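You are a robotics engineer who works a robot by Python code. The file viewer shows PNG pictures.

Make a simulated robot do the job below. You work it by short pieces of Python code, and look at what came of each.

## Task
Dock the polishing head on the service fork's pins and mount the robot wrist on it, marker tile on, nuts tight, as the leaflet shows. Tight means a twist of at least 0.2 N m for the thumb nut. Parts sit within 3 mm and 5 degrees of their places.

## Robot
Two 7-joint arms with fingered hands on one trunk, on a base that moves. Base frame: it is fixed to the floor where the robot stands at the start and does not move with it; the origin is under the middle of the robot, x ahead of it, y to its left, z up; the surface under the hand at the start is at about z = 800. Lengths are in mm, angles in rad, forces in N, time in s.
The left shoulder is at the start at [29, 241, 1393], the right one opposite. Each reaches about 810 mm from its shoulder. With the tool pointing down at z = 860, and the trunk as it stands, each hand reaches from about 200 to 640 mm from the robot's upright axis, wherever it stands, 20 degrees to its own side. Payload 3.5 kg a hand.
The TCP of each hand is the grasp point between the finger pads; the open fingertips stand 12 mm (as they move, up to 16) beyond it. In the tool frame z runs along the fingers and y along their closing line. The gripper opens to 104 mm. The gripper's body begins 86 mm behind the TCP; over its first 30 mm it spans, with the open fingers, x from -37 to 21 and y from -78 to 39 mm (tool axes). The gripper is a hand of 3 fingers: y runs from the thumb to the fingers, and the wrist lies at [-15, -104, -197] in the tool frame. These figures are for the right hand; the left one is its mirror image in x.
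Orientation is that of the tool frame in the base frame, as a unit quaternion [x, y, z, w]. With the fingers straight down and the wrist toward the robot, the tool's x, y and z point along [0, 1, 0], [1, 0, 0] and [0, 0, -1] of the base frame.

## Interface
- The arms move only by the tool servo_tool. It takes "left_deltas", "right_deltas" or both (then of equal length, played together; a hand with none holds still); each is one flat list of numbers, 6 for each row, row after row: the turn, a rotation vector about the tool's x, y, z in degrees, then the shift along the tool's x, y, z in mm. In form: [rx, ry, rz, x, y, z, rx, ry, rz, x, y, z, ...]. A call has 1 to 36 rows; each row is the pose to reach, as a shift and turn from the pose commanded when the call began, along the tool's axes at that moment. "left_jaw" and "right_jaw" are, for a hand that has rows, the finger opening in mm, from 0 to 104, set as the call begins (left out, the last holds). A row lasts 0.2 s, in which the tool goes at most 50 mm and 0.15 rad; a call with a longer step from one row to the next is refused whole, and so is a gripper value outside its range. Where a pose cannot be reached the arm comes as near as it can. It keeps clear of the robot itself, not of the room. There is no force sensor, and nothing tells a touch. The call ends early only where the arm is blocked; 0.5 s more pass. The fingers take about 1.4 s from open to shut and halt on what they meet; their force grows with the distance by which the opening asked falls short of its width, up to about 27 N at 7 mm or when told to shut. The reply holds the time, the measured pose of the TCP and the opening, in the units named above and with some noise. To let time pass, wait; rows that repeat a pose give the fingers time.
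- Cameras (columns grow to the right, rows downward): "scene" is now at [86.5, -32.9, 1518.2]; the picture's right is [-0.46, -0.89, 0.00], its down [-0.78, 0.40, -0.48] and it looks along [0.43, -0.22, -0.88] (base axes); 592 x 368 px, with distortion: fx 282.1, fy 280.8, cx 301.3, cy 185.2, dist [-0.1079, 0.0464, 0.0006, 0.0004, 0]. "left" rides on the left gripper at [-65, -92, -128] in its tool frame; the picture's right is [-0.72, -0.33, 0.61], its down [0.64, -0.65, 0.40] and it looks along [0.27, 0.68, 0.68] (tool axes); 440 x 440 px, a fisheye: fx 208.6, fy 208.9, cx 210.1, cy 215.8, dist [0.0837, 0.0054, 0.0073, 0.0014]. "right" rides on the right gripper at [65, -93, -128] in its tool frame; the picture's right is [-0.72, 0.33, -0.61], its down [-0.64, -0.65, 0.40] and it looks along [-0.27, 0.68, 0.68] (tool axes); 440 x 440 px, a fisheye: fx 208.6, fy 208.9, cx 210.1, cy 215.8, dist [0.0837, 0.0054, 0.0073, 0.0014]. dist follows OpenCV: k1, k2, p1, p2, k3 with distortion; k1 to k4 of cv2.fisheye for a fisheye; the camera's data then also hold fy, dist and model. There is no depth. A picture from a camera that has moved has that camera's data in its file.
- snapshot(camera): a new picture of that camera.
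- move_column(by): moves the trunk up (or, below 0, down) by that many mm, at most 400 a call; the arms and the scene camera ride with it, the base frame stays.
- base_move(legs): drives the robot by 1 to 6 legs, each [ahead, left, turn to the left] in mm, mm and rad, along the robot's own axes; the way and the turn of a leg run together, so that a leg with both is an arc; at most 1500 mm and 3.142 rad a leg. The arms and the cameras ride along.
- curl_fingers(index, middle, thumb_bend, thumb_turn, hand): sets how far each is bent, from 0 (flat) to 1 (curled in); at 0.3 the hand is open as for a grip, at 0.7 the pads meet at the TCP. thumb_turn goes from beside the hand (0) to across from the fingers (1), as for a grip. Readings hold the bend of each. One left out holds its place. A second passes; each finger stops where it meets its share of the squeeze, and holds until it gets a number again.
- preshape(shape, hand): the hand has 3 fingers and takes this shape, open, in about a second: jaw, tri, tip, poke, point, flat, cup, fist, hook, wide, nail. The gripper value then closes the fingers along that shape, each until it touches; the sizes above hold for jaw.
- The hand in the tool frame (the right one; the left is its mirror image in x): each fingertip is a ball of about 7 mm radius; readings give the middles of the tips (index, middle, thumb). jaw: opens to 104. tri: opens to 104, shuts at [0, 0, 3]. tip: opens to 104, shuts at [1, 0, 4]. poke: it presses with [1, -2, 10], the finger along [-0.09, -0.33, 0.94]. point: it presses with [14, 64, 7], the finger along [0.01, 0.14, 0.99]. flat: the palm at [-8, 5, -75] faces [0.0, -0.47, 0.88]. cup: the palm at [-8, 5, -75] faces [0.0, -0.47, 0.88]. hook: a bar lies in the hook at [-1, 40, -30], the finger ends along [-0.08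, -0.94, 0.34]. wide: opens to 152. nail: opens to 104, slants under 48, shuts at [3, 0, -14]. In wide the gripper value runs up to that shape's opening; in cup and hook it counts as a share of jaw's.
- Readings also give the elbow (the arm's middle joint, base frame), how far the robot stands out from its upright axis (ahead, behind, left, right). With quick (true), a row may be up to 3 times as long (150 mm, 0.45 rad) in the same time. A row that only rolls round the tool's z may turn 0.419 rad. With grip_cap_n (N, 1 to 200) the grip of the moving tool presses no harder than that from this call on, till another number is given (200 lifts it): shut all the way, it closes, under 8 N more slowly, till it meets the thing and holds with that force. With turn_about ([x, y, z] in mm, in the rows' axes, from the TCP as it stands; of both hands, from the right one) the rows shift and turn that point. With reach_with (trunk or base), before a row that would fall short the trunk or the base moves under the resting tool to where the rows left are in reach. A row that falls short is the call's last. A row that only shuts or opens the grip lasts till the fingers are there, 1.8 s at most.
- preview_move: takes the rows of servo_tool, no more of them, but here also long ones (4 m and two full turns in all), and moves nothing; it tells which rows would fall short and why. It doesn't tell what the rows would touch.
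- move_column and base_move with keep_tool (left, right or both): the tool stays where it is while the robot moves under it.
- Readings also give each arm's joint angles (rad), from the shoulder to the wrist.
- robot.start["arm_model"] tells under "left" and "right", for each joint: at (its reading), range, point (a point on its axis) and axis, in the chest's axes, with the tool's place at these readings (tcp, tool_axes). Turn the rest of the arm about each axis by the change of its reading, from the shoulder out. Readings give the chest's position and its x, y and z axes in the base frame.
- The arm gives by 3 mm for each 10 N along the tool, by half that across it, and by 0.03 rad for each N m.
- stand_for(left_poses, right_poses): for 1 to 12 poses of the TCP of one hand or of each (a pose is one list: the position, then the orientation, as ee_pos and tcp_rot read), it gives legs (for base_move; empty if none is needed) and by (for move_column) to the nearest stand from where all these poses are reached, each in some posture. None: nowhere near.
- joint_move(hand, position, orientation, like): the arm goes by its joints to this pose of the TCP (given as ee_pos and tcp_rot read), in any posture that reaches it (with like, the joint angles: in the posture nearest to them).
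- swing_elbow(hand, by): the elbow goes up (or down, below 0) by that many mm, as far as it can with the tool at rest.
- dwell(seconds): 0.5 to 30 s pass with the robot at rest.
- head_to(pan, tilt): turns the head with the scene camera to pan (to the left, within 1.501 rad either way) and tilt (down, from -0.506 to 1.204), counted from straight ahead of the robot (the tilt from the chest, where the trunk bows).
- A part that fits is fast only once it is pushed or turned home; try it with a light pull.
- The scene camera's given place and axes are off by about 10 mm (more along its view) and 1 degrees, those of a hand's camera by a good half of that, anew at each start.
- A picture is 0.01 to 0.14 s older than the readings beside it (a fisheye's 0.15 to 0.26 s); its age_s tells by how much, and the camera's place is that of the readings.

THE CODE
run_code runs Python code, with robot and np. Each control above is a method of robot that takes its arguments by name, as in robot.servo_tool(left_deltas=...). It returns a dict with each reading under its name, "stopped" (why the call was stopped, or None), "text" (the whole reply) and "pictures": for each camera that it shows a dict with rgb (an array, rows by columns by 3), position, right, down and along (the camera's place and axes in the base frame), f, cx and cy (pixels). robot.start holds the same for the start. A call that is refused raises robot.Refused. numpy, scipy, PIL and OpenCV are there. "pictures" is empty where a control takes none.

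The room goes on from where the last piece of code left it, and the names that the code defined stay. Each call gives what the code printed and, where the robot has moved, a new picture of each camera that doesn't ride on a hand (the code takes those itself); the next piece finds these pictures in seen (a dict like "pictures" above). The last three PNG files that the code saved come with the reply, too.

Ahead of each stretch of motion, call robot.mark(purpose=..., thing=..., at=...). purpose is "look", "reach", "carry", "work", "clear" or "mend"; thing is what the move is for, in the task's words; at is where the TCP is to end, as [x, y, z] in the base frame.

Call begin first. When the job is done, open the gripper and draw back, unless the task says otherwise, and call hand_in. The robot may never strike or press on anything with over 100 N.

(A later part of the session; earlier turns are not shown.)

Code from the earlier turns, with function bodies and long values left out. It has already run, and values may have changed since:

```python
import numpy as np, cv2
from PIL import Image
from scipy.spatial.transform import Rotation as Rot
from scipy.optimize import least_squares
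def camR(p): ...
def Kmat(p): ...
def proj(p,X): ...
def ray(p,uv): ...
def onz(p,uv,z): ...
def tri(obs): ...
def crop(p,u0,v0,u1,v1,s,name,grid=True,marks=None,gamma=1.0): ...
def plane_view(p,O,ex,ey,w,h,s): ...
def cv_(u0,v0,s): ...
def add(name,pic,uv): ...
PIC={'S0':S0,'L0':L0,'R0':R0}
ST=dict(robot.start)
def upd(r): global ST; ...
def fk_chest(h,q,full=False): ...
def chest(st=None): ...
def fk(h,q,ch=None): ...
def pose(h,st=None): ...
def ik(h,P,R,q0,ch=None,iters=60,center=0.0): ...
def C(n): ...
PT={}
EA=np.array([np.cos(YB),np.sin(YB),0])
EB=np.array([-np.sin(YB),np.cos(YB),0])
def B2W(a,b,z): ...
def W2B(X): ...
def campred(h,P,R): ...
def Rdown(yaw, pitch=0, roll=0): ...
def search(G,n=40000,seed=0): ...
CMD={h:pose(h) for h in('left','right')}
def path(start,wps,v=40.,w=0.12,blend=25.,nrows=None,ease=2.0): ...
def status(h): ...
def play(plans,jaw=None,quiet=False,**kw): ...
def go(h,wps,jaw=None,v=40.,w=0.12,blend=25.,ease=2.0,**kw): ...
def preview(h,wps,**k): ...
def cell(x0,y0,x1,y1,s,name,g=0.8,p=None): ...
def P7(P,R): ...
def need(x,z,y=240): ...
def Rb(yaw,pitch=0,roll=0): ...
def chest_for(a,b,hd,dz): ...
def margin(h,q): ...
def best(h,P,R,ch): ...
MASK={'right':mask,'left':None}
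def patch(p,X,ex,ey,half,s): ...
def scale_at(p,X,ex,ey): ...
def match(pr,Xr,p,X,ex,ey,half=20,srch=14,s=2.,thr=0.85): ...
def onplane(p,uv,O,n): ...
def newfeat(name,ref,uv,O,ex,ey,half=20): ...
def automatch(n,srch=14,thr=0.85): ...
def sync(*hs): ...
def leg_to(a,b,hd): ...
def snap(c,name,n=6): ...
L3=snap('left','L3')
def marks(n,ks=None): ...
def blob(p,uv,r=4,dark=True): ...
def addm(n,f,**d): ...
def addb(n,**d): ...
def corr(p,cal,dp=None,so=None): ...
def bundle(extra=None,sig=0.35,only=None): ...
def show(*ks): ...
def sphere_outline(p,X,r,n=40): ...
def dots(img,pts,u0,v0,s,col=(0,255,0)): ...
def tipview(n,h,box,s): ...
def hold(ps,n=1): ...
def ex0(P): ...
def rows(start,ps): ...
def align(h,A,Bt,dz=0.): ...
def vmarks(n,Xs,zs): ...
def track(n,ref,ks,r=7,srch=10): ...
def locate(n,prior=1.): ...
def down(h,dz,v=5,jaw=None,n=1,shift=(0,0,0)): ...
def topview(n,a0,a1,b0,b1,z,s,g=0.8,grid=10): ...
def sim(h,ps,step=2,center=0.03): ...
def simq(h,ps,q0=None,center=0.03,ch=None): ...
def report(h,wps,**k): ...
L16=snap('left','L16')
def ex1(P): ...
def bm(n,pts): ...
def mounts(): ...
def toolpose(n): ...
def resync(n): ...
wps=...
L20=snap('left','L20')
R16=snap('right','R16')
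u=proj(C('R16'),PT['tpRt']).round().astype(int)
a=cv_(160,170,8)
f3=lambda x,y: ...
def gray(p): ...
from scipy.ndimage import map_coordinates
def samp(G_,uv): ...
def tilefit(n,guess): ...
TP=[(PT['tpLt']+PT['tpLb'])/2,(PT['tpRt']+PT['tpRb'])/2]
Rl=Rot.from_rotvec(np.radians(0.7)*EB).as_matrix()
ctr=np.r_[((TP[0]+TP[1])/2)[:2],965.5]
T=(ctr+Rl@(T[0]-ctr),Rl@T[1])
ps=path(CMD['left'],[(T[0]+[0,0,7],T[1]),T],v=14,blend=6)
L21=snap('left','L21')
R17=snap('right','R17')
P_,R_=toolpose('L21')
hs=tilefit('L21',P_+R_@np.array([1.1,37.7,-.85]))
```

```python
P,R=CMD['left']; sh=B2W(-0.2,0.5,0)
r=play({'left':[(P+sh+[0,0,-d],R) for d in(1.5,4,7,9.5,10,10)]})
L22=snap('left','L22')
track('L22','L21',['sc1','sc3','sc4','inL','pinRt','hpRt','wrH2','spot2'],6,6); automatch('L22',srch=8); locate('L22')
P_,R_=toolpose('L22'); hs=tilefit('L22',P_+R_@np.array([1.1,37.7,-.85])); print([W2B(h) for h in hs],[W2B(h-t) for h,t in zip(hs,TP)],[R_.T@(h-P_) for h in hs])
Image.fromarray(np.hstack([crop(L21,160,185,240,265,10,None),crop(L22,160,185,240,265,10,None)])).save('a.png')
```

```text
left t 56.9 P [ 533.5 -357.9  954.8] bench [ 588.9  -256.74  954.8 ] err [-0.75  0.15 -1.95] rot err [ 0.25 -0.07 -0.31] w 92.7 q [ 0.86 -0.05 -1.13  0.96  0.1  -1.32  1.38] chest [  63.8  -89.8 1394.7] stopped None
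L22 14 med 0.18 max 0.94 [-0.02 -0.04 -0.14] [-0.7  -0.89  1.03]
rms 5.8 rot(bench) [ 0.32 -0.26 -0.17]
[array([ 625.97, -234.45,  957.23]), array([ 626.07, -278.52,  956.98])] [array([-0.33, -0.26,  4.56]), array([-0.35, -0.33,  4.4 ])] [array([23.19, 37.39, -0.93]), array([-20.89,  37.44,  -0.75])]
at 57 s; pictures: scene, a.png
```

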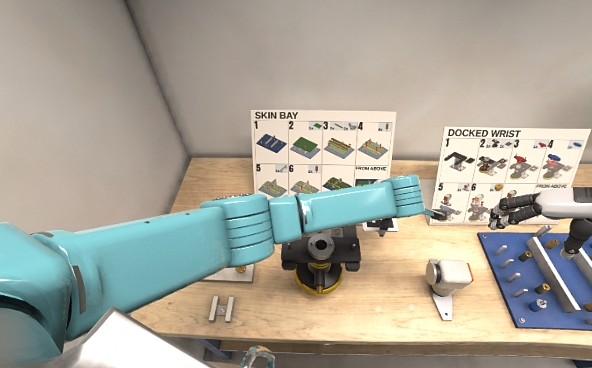

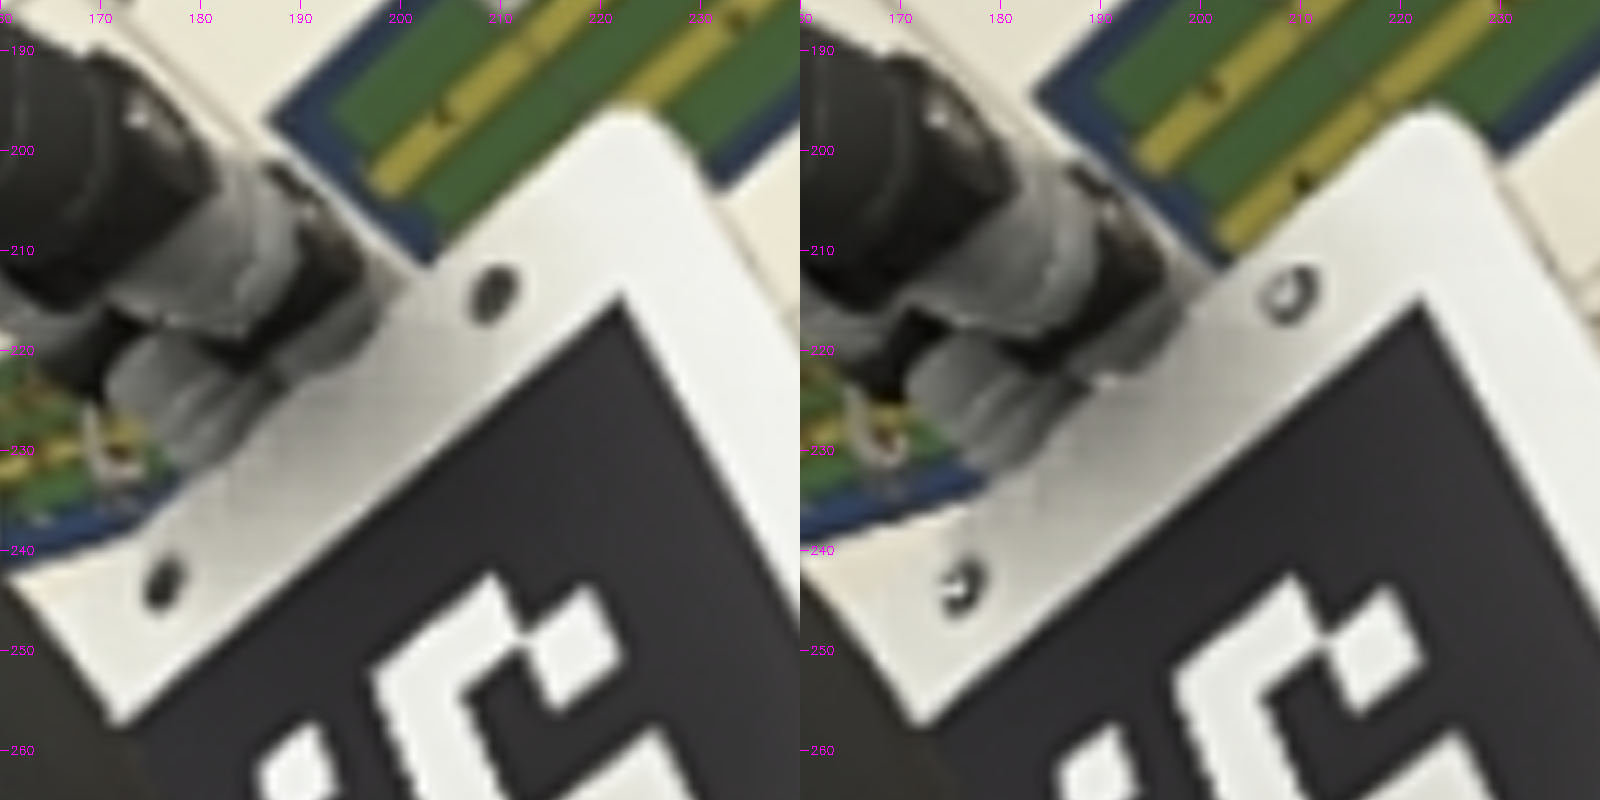

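```python
r=down('left',6.2,v=3,n=0)
P,R=CMD['left']
robot.mark(purpose='clear',thing='marker tile',at=(P+[0,0,50]).tolist())
r=play({'left':[(P+[0,0,0.5],R),(P+[0,0,1],R),(P+[0,0,1],R)]},{'left':104},grip_cap_n=200); print(ST['left_fingertips'])
L23=snap('left','L23')
Image.fromarray(np.hstack([crop(L22,160,185,290,340,5,None),crop(L23,160,185,290,340,5,None)])).save('a.png')
Image.fromarray(np.hstack([topview(n,520,620,55,240,858.5,4.5) for n in('L1','S3')])).save('b.png')
Image.fromarray(np.hstack([topview(n,595,710,55,240,840.5,4.5) for n in('L3','S3')])).save('c.png')
show('redLt','redRt','redLb','redRb','bluL','bluR','nut1','nut2','spot0')
```

```text
left t 58.0 P [ 534.1 -359.9  952.7] bench [ 589.84 -258.6   952.7 ] err [-0.15 -1.85  2.15] rot err [ 0.   -0.13 -0.4 ] w 92.8 q [ 0.93 -0.03 -1.26  0.95  0.21 -1.29  1.46] chest [  63.6  -89.5 1393.8] stopped None
left t 63.6 P [ 534.2 -357.3  949.9] bench [ 589.48 -256.03  949.9 ] err [-0.05  0.75 -1.65] rot err [ 0.1   0.1  -0.31] w 95.5 q [ 0.92 -0.03 -1.26  0.95  0.21 -1.29  1.46] chest [  64.1  -90.  1393.8] stopped None
[[-4.9, 53.4, 3.9], [10.9, 53.8, 4.6], [1.5, -58.5, 2.1]]
redLt [566.76 216.88 893.48] | redRt [567.46  80.85 893.6 ] | redLb [566.67 216.2  859.58] | redRb [567.88  80.86 857.42] | bluL [661.82 219.57 840.73] | bluR [662.03  83.77 840.79] | nut1 [499.82 156.21 837.04] | nut2 [492.98  94.3  837.05] | spot0 [442.71 -72.42 802.72] |
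at 64 s; pictures: scene, a.png, b.png, c.png
```

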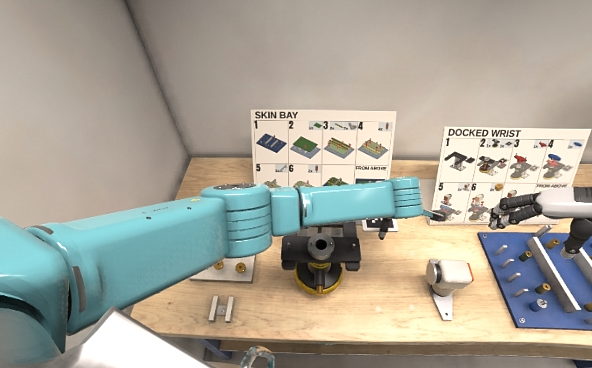

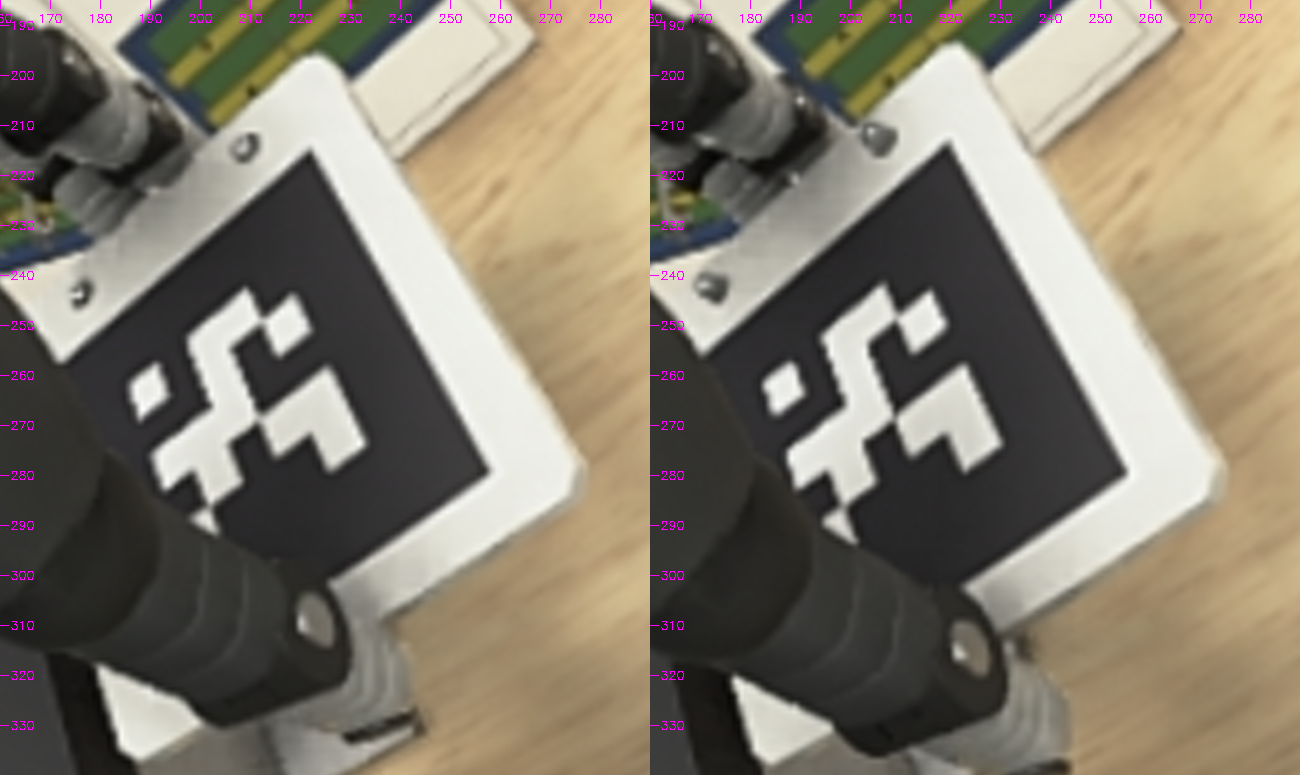

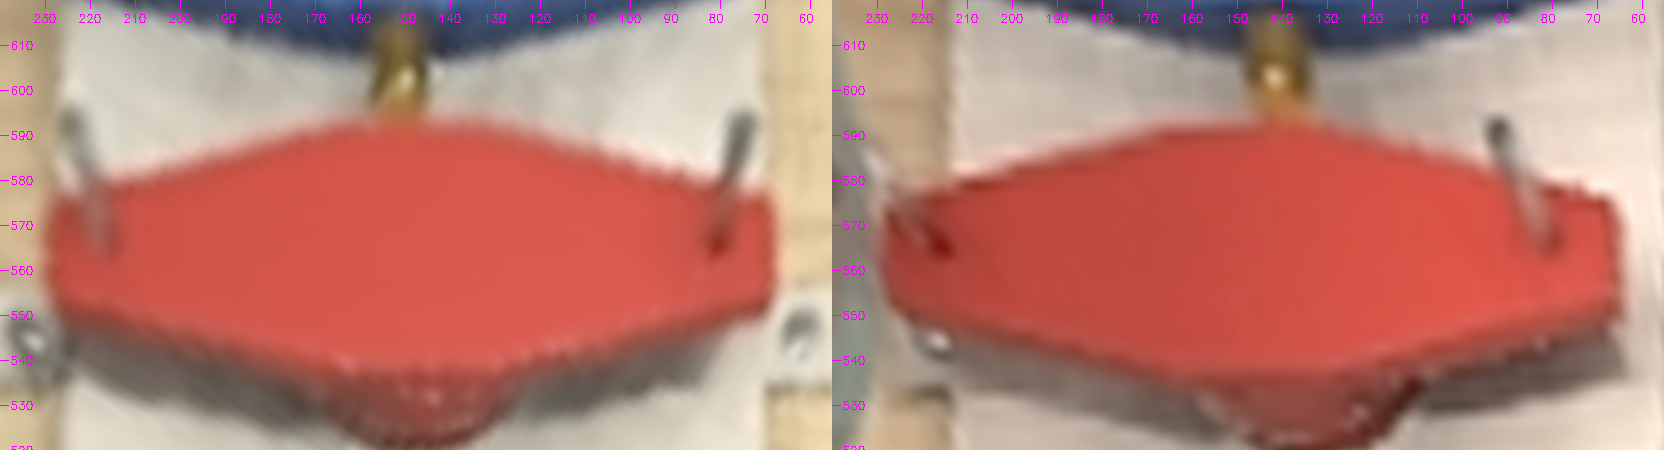

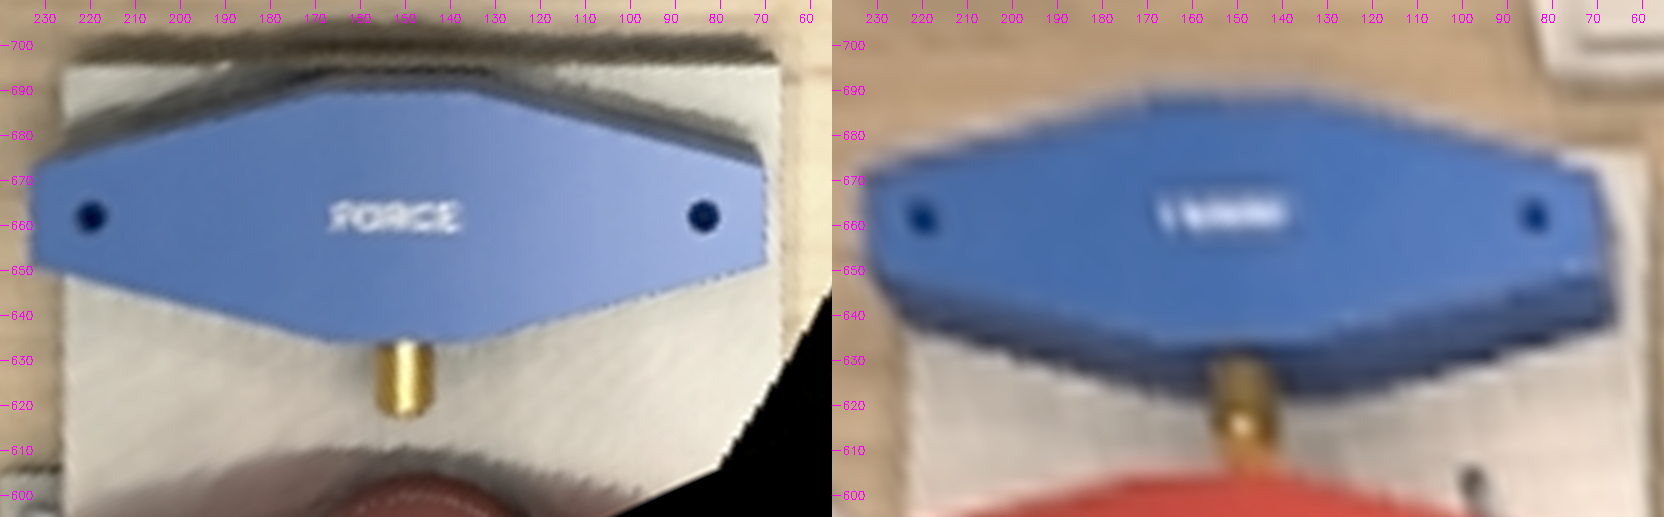

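```python
print(r['text'])
L24=snap('left','L24'); R18=snap('right','R18')
Image.fromarray(np.hstack([crop(PIC[n],130,165,220,255,7,None,gamma=0.7) for n in('L16','L22','L24')])).save('a.png')
crop(R18,u[0]-50,u[1]-50,u[0]+40,u[1]+20,12,'c.png',gamma=0.8)
```

```text
time_s: 63.6
left_ee_pos: [534.2, -357.3, 949.9]
left_tcp_rot: [0.767, 0.642, -0.004, -0.006]
left_gripper_width: 95.5
left_shape: jaw
left_bend: [0.34, 0.34, 0.33, 0.98]
left_fingertips: [[-4.9, 53.4, 3.9], [10.9, 53.8, 4.6], [1.5, -58.5, 2.1]]
left_joint angles: [0.922, -0.028, -1.262, 0.946, 0.208, -1.29, 1.457]
left_elbow: [391.8, -57.6, 1212.0]
right_ee_pos: [341.0, -539.2, 1111.1]
right_tcp_rot: [0.347, 0.938, 0.003, 0.0]
right_gripper_width: 103.4
right_shape: jaw
right_bend: [0.3, 0.3, 0.3, 0.97]
right_fingertips: [[5.7, 57.6, 2.3], [-10.9, 59.4, 3.9], [0.6, -59.3, 2.3]]
right_joint angles: [0.85, 0.682, -0.606, 1.442, 1.489, -1.51, -0.977]
right_elbow: [21.6, -556.2, 1246.6]
left joints allow a turn about the tool's z of: [1.222, -0.349]
trunk travel left (down, up): [-488.0, 266.0]
robot x, y, heading: [56.2, -84.2, -0.563]
stands out: [619.0, 240.0, 298.0, 493.0]
chest position: [64.1, -90.0, 1393.8]
chest axes: [[0.8441, -0.5355, -0.0262], [0.5357, 0.8444, 0.0], [0.0221, -0.014, 0.9997]]
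head pan, tilt: [0.419, 0.852]
at 68 s; pictures: a.png, c.png
```

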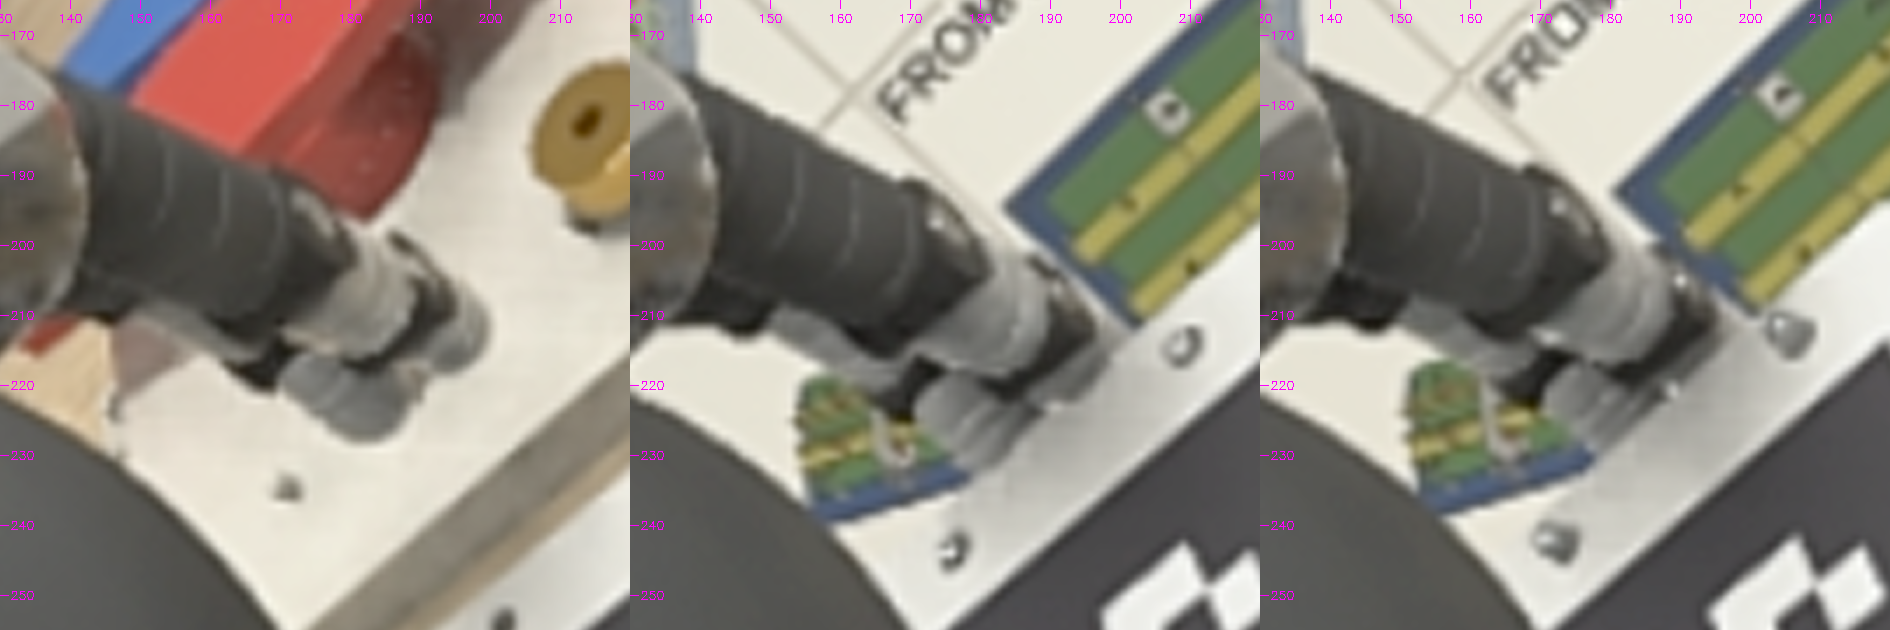

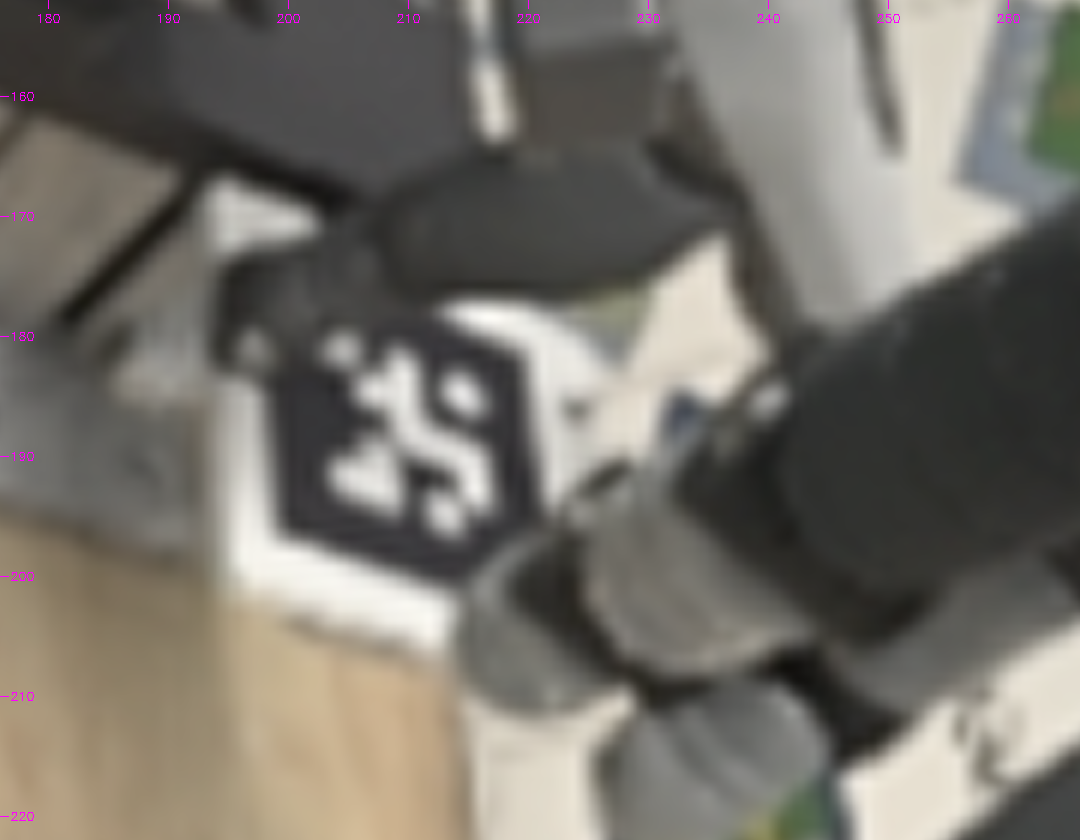

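```python
r=play({'left':[CMD['left']]},{'left':104}); print(ST['left_fingertips'],ST['left_bend'])
L25=snap('left','L25')
Image.fromarray(np.hstack([crop(PIC[n],130,165,280,345,5,None,gamma=0.7) for n in('L24','L25')])).save('a.png')
```

```text
left t 70.3 P [ 534.2 -357.3  949.9] bench [ 589.48 -256.03  949.9 ] err [-0.05  0.75 -1.65] rot err [ 0.1   0.1  -0.31] w 95.5 q [ 0.92 -0.03 -1.26  0.95  0.21 -1.29  1.46] chest [  64.1  -90.  1393.8] stopped None
[[-4.9, 53.4, 3.9], [10.9, 53.8, 4.6], [1.5, -58.5, 2.1]] [0.34, 0.34, 0.33, 0.98]
at 71 s; pictures: scene, a.png
```

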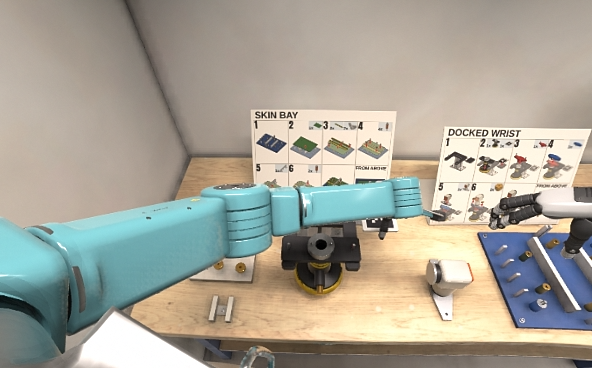

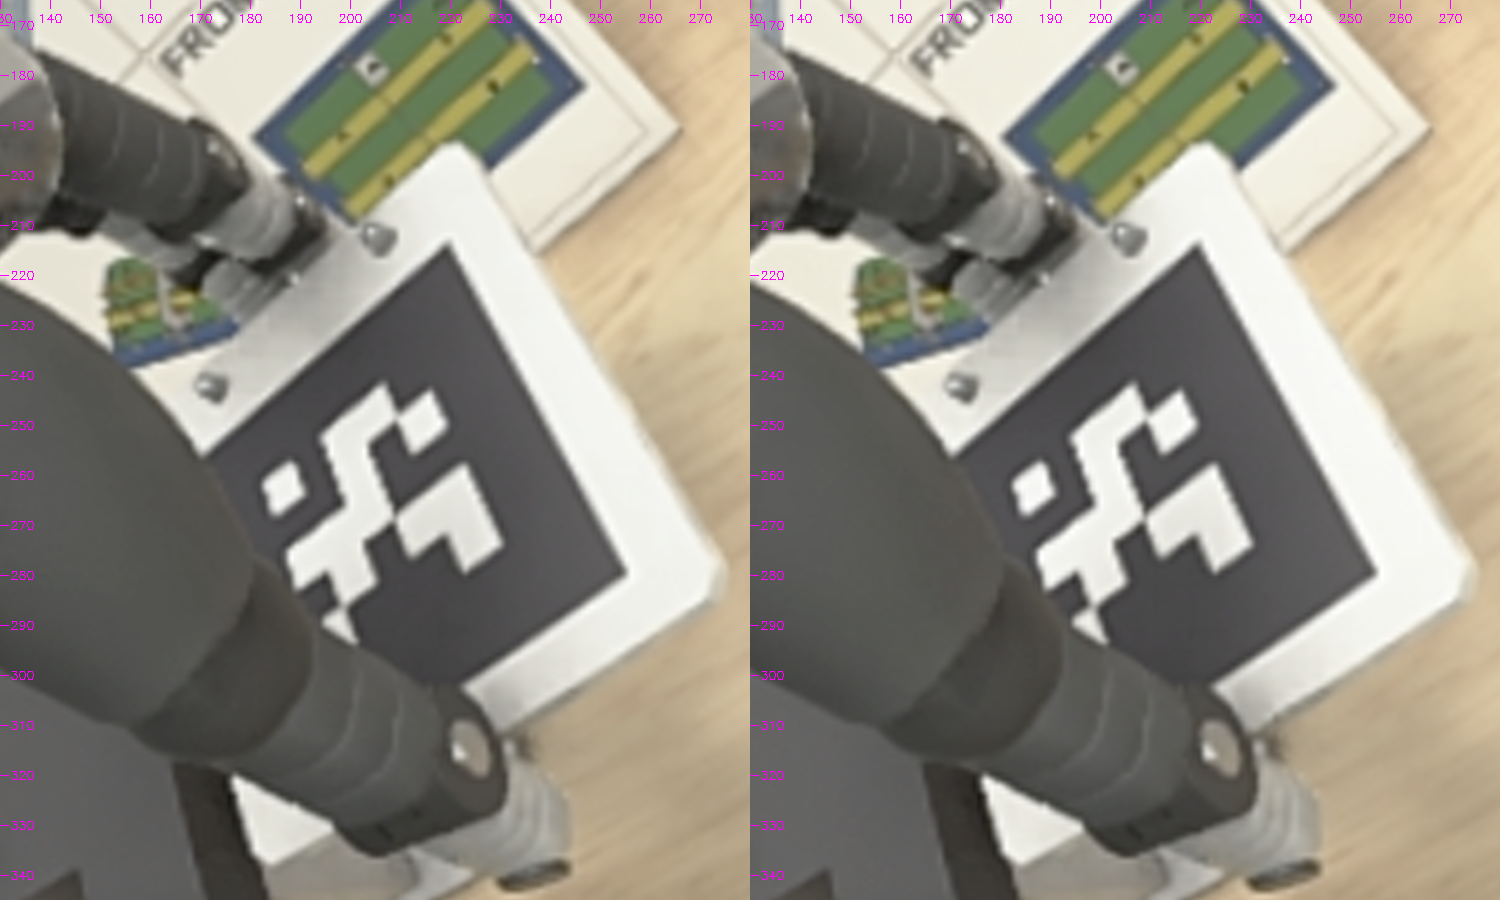

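```python
P,R=CMD['left']
r=play({'left':[(P+EA*1.5,R),(P+EA*2.5+[0,0,1],R),(P+EA*2.5+[0,0,5],R),(P+EA*2.5+[0,0,11],R),(P+EA*2.5+[0,0,18],R),(P+EA*2.5+[0,0,22],R)]}); print(ST['left_fingertips'],ST['left_bend'])
L26=snap('left','L26')
Image.fromarray(np.hstack([crop(PIC[n],130,165,300,345,5,None,gamma=0.7) for n in('L25','L26')])).save('a.png')
```

```text
left t 74.7 P [ 535.5 -356.6  971.1] bench [ 590.63 -255.1   971.1 ] err [-1.21  1.89 -2.45] rot err [0.02 0.03 0.01] w 99.0 q [ 0.94 -0.   -1.24  1.02  0.22 -1.36  1.44] chest [  64.1  -89.9 1393.8] stopped None
[[-6.3, 57.5, 3.1], [11.0, 57.3, 3.5], [-0.6, -59.6, 1.7]] [0.3, 0.3, 0.33, 0.97]
at 75 s; pictures: scene, a.png
```

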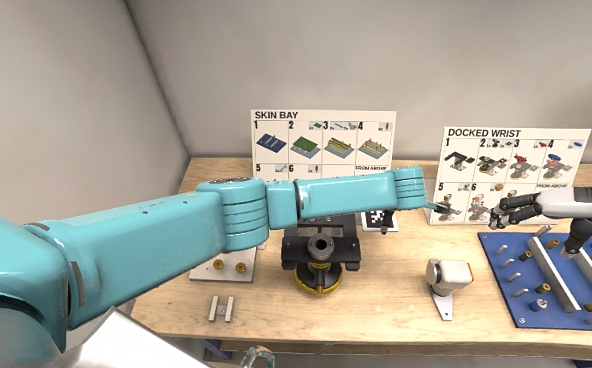

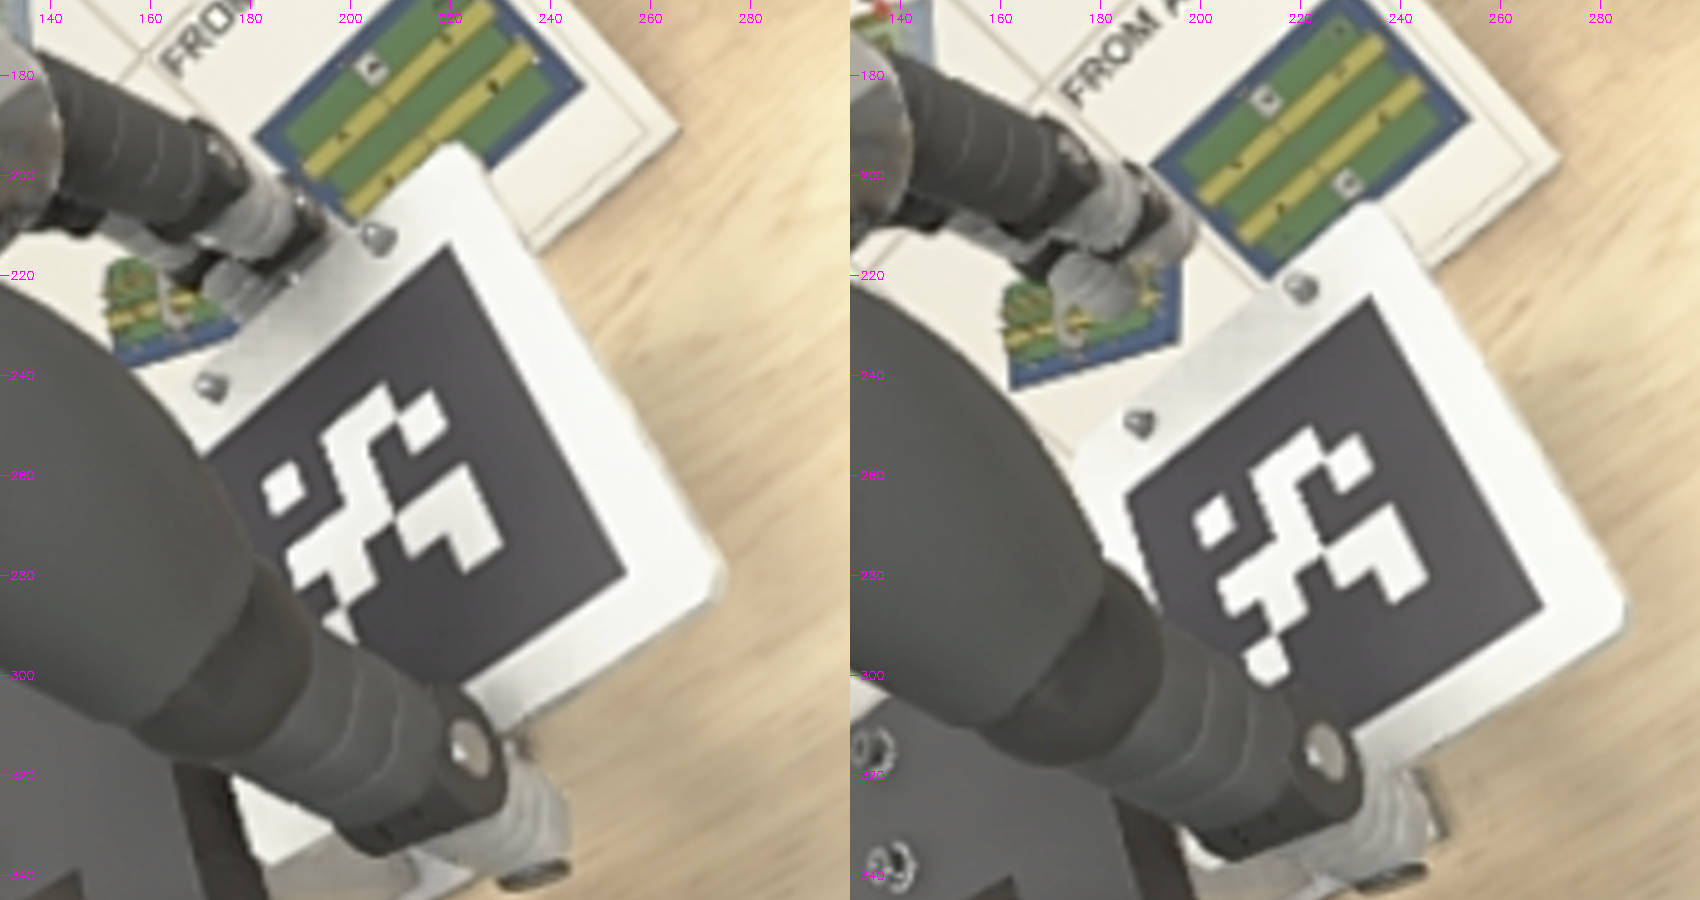

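```python
track('L26','L22',['sc1','sc3','sc4','inL','pinRt','hpRt','wrH2','spot2'],6,6); automatch('L26',srch=8); locate('L26')
hs=tilefit('L26',np.r_[((TP[0]+TP[1])/2)[:2],952]); print([W2B(h) for h in hs])
RC=(PT['redLt']+PT['redRt'])/2; RC[2]=858.5
sync('left'); P,R=CMD['left']
robot.mark(purpose='reach',thing='red adapter plate',at=(RC+[0,0,-3]).tolist())
wps=[(P+B2W(0,15,55),Rb(0)),(B2W(580,-40,1030),Rb(0)),(B2W(567,140,950),Rb(0)),(RC+[0,0,40],Rb(0))]
ps=report('left',wps,v=38,blend=30); print(robot.preview_move(left_deltas=rows(CMD['left'],ps))['text'])
```

```text
L26 15 med 0.13 max 0.63 [-0.01  0.02  0.03] [-0.39 -0.05 -0.63]
rms 9.7 rot(bench) [-0.26  0.   -0.29]
[array([ 625.53, -234.35,  954.54]), array([ 625.54, -278.43,  954.73])]
16 0 elbow b range 27.0 367.0 zmin 1213.0 q4max 2.03 q6min -1.6 err 0.0 end [ 0.39  1.15 -1.16  1.8   0.12 -0.87  1.61] [ 346.  359. 1259.]
16 0.03 elbow b range 27.0 366.0 zmin 1217.0 q4max 2.03 q6min -1.59 err 0.0 end [ 0.4   1.15 -1.17  1.8   0.12 -0.87  1.62] [ 347.  359. 1260.]
every row is in reach
left fingertips at the last pose, as now bent (base frame): [[642.0, 27.0, 896.0], [645.0, 44.0, 895.0], [528.0, 54.0, 898.0]]
at 75 s; pictures: scene
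```

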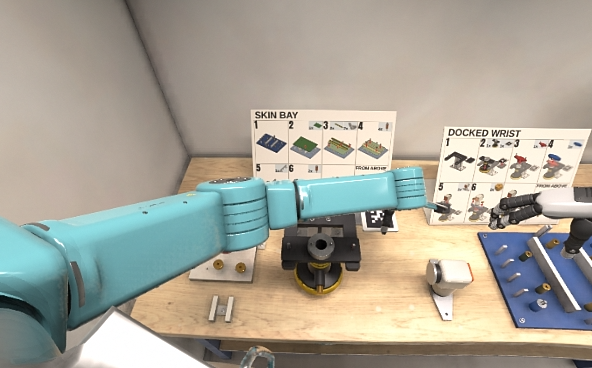

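```python
ps=path(CMD['left'],[(P+B2W(0,15,52),Rb(0)),(B2W(580,-20,1025),Rb(0))],v=38,blend=30)
r=play({'left':ps},{'left':82}); print(W2B(ST['left_elbow']))
ps=report('left',[(B2W(567,140,950),Rb(0)),(RC+[0,0,40],Rb(0))],v=38,blend=30)
```

```text
left t 77.0 P [ 568.  -125.2 1026.3] bench [ 581.23  -21.62 1026.3 ] err [ 0.92 -1.82  1.3 ] rot err [-0.15  0.18  0.07] w 81.5 q [ 0.77  0.82 -1.14  1.98  0.36 -1.49  1.45] chest [  64.   -89.9 1394.1] stopped None
[ 416.1   264.56 1236.  ]
9 0 elbow b range 274.0 366.0 zmin 1237.0 q4max 2.03 q6min -1.47 err 0.0 end [ 0.42  1.15 -1.19  1.8   0.12 -0.87  1.63] [ 348.  359. 1261.]
9 0.03 elbow b range 274.0 366.0 zmin 1237.0 q4max 2.03 q6min -1.47 err 0.0 end [ 0.38  1.14 -1.14  1.8   0.12 -0.87  1.61] [ 345.  359. 1258.]
at 77 s; pictures: scene
```

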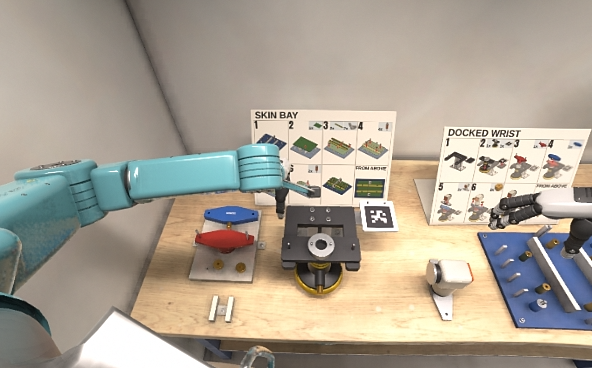

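```python
r=upd(robot.swing_elbow(hand='left',by=-105)); status('left'); print(W2B(ST['left_elbow'])); sync('left')
ps=report('left',[(B2W(567,135,955),Rb(0)),(RC+[0,0,38],Rb(0))],v=36,blend=30)
o=simq('left',ps,center=0)
if o[:,9].max()<320:
    r=play({'left':hold(ps,2)}); print(W2B(ST['left_elbow']))
    L27=snap('left','L27'); crop(L27,130,120,370,380,5,'a.png',gamma=0.8,marks=marks('L27'))
```

```text
left t 78.5 P [ 567.7 -125.3 1026. ] bench [ 580.96  -21.77 1026.  ] err [ 0.62 -1.92  1.  ] rot err [-0.13  0.34  0.07] w 81.5 q [ 0.29  0.43 -0.45  1.98  0.02 -1.61  0.88] chest [  64.4  -89.7 1393.9] stopped None
[ 324.13  208.01 1129.7 ]
9 0 elbow b range 215.0 328.0 zmin 1131.0 q4max 2.03 q6min -1.59 err 0.0 end [-0.18  0.7  -0.19  1.79  0.14 -0.95  0.87] [ 241.  322. 1158.]
9 0.03 elbow b range 216.0 332.0 zmin 1131.0 q4max 2.03 q6min -1.59 err 0.0 end [-0.17  0.72 -0.22  1.79  0.14 -0.95  0.9 ] [ 245.  326. 1162.]
at 79 s; pictures: scene
```

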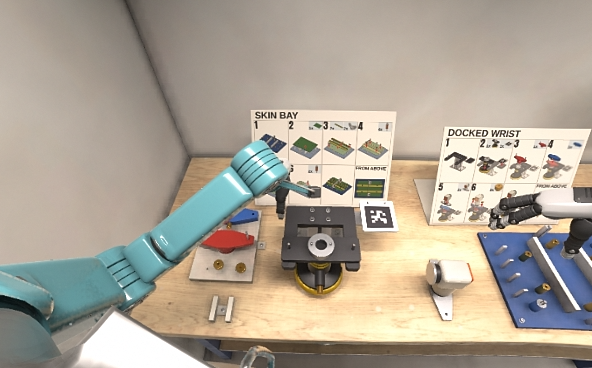

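```python
A=[];bb=[]
for n,uv in [('L3',(400/3,328/3)),('L3',(650/3,525/3)),('L0',(300/3,240/3)),('R0',(350/3,130/3)),('R4',(880/2.5,70/2.5)),('S3',(150,83)),('L15',(100/3,460/3))]:
    p=C(n); d=ray(p,uv); nn=np.array([-d[1],d[0]]); nn/=np.linalg.norm(nn); A.append(nn); bb.append(nn@p['position'][:2])
X=np.linalg.lstsq(np.array(A),np.array(bb),rcond=None)[0]; print('corner',W2B(np.r_[X,0]),np.array(A)@X-bb)
if W2B(np.r_[X,0])[1]>395:
    r=play({'left':hold(ps,2)}); print(W2B(ST['left_elbow']))
    L27=snap('left','L27'); crop(L27,130,120,370,380,5,'a.png',gamma=0.8,marks=marks('L27'))
```

```text
corner [966.92 392.1    0.  ] [-5.57 -0.38  5.82  1.94 10.23 -8.49 -3.27]
at 79 s; pictures: none, as the robot has not moved
```

```python
def swivel(h,q,P,R,dz,ch=None):
    q=np.array(q,float); z0=fk(h,q,ch)[2][3][2]
    for _ in range(200):
        p,r_,pts,axs=fk_chest(h,q,True); J=np.vstack([np.cross(axs,p-pts).T/300,axs.T]); nv=np.linalg.svd(J)[2][-1]
        z=fk(h,q,ch)[2][3][2]; g=fk(h,q+nv*1e-3,ch)[2][3][2]-z
        if abs(z-z0-dz)<1.5: break
        q=ik(h,P,R,q+nv*np.sign(g)*np.sign(z0+dz-z)*0.015,ch=ch)[0]
    return q
BC=(PT['bluL']+PT['bluR'])/2
for dz in(-20,-30,-38):
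    q=swivel('left',ST['left_joint angles'],*CMD['left'],dz); print(dz,q,W2B(fk('left',q)[2][3]).round())
    seq=[(B2W(567,135,955),Rb(0)),(RC,Rb(0)),(RC+[0,0,90],Rb(0)),(B2W(520,20,1060),Rb(0)),(B2W(487,-111,1060),Rb(0)),(B2W(487,-111,1020),Rb(0)),(B2W(487,-111,1090),Rb(0)),(B2W(600,80,1030),Rb(0)),(BC,Rb(0))]
    o=simq('left',path(CMD['left'],seq),q,center=0); print('  bmax',o[:,9].max().round(),'q6min',o[:,5].min().round(2),'q4max',o[:,3].max().round(2),'q2min',o[:,1].min().round(2),o[:,7].max().round(1))
```

```text
-20 [ 0.23  0.27 -0.3   1.99 -0.09 -1.6   0.69] [ 294.  174. 1112.]
  bmax 297.0 q6min -1.95 q4max 2.31 q2min 0.09 0.0
-30 [ 0.19  0.13 -0.18  1.99 -0.18 -1.58  0.54] [ 273.  141. 1102.]
  bmax 259.0 q6min -1.89 q4max 2.31 q2min -0.03 0.0
-38 [ 0.17 -0.01 -0.08  1.99 -0.27 -1.55  0.4 ] [ 254.  108. 1099.]
  bmax 221.0 q6min -1.82 q4max 2.31 q2min -0.17 0.0
at 79 s; pictures: none, as the robot has not moved
```

```python
r=upd(robot.swing_elbow(hand='left',by=-24)); print(W2B(ST['left_elbow'])); sync('left')
ps=report('left',[(B2W(567,135,955),Rb(0)),(RC+[0,0,38],Rb(0))],v=36,blend=30)
if simq('left',ps,center=0)[:,9].max()<310:
    r=play({'left':hold(ps,2)}); print(W2B(ST['left_elbow']))
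    L27=snap('left','L27'); crop(L27,130,120,370,380,5,'a.png',gamma=0.8,marks=marks('L27'))
```

```text
[ 294.8   165.27 1111.1 ]
9 0 elbow b range 175.0 283.0 zmin 1109.0 q4max 2.03 q6min -1.59 err 0.0 end [-0.2   0.48  0.01  1.79  0.13 -0.98  0.58] [ 210.  280. 1126.]
9 0.03 elbow b range 176.0 289.0 zmin 1109.0 q4max 2.03 q6min -1.59 err 0.0 end [-0.2   0.51 -0.01  1.79  0.14 -0.98  0.62] [ 213.  286. 1130.]
left t 81.6 P [588.   45.3 896.3] bench [570.42 149.71 896.3 ] err [ 3.41  0.24 -0.2 ] rot err [ 0.06 -0.25 -0.25] w 81.5 q [-0.2   0.47  0.02  1.79  0.13 -0.98  0.56] chest [  63.3  -90.3 1393.1] stopped None
[ 207.57  277.28 1123.4 ]
at 82 s; pictures: scene, a.png
```

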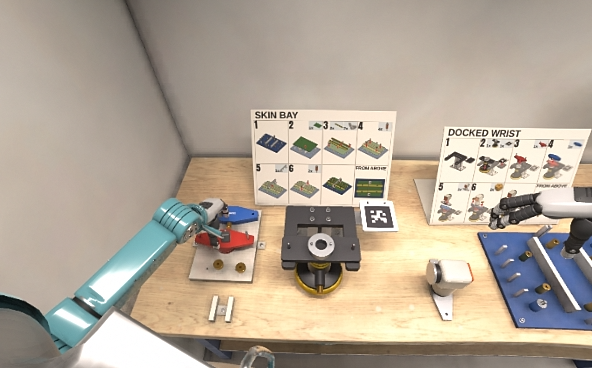

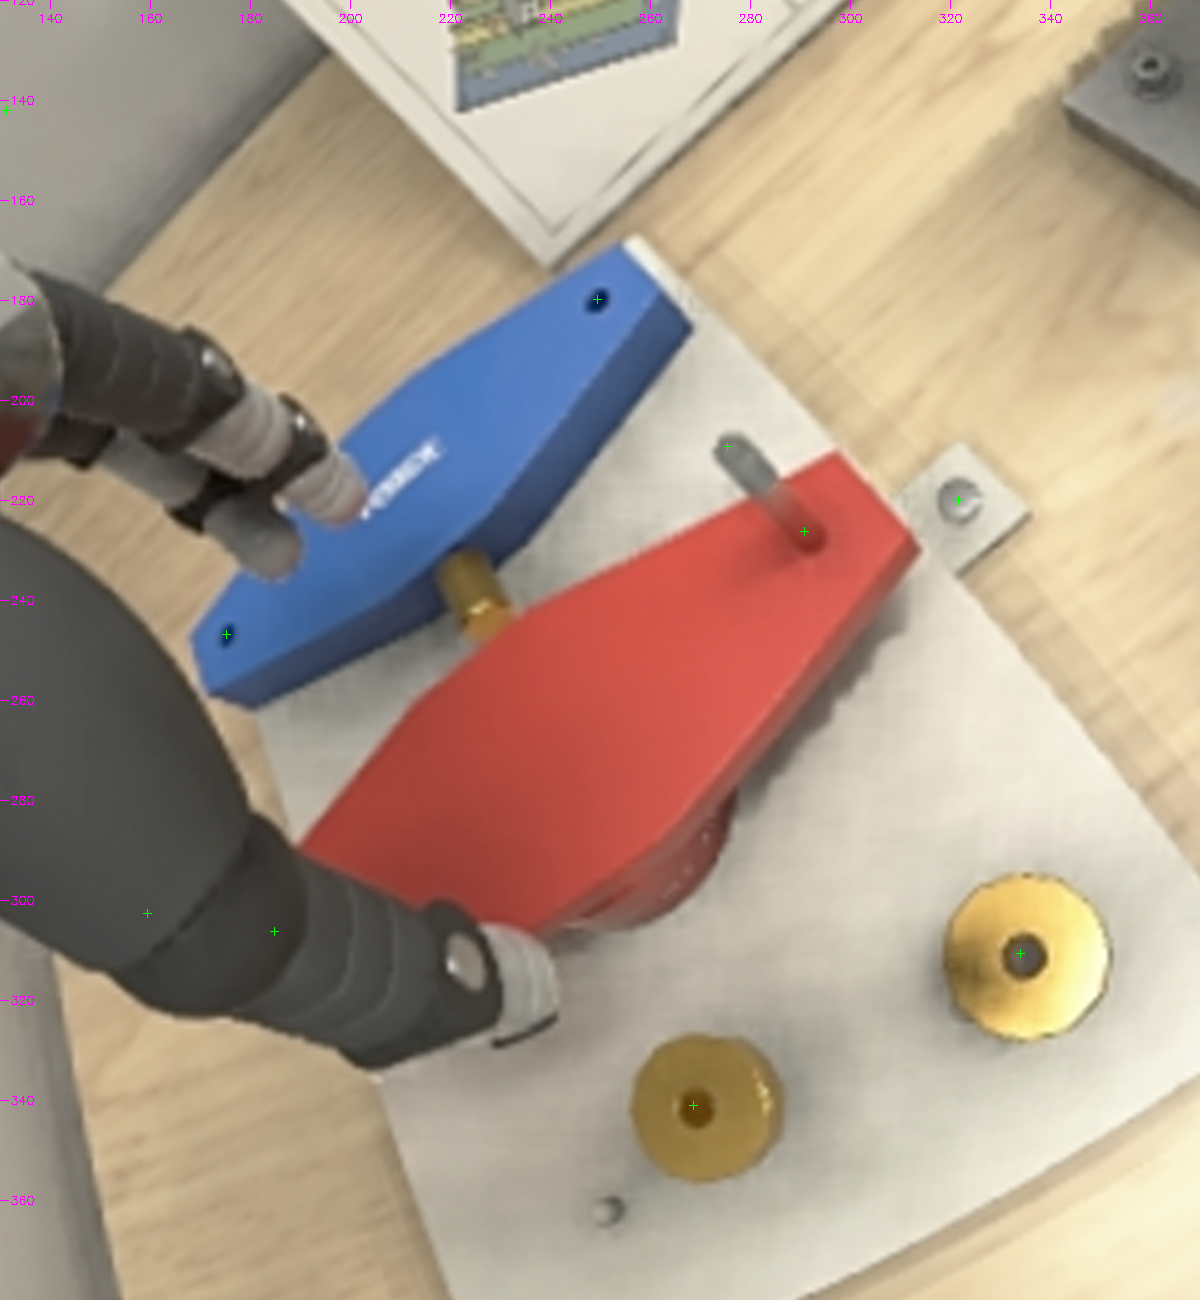

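```python
a=cv_(130,120,5)
addb('L27',bluL=(a(228,635),3.5),bluR=(a(597,300),4),nut1=(a(697,1108),5))
addm('L27',a,nut2=(1024,956),trayscrewR=(960,500),redRt=(727,446),redRb=(812,541))
automatch('L27',srch=8); locate('L27')
c_=C('L27')
for z in(857.5,859.5): print(z,[W2B(onz(c_,a(*xy),z)).round(1).tolist() for xy in[(837,449),(905,530),(520,613),(414,705),(812,541)]])
Image.fromarray(np.hstack([crop(L3,265,400,335,440,9,None,gamma=0.6)[:360],crop(L27,225,275,295,315,9,None,gamma=0.6)[:360],crop(L16,150,160,220,200,9,None,gamma=0.6)[:360]])).save('a.png')
Image.fromarray(topview('L27',520,620,55,240,858.5,7)).save('b.png')
```

```text
bluL [-0.13  0.09] bluR [0.15 0.17] nut1 [-0.17  0.13] L27 15 med 0.12 max 1.83 [ 0.01 -0.09 -0.07] [ 0.38  0.01 -0.06]
857.5 [[577.0, 67.1, 857.5], [556.4, 67.6, 857.5], [594.2, 134.5, 857.5], [592.9, 164.8, 857.5], [566.0, 80.9, 857.5]]
859.5 [[575.8, 67.2, 859.5], [555.4, 67.7, 859.5], [592.8, 133.9, 859.5], [591.5, 163.7, 859.5], [565.0, 80.9, 859.5]]
at 82 s; pictures: a.png, b.png
```

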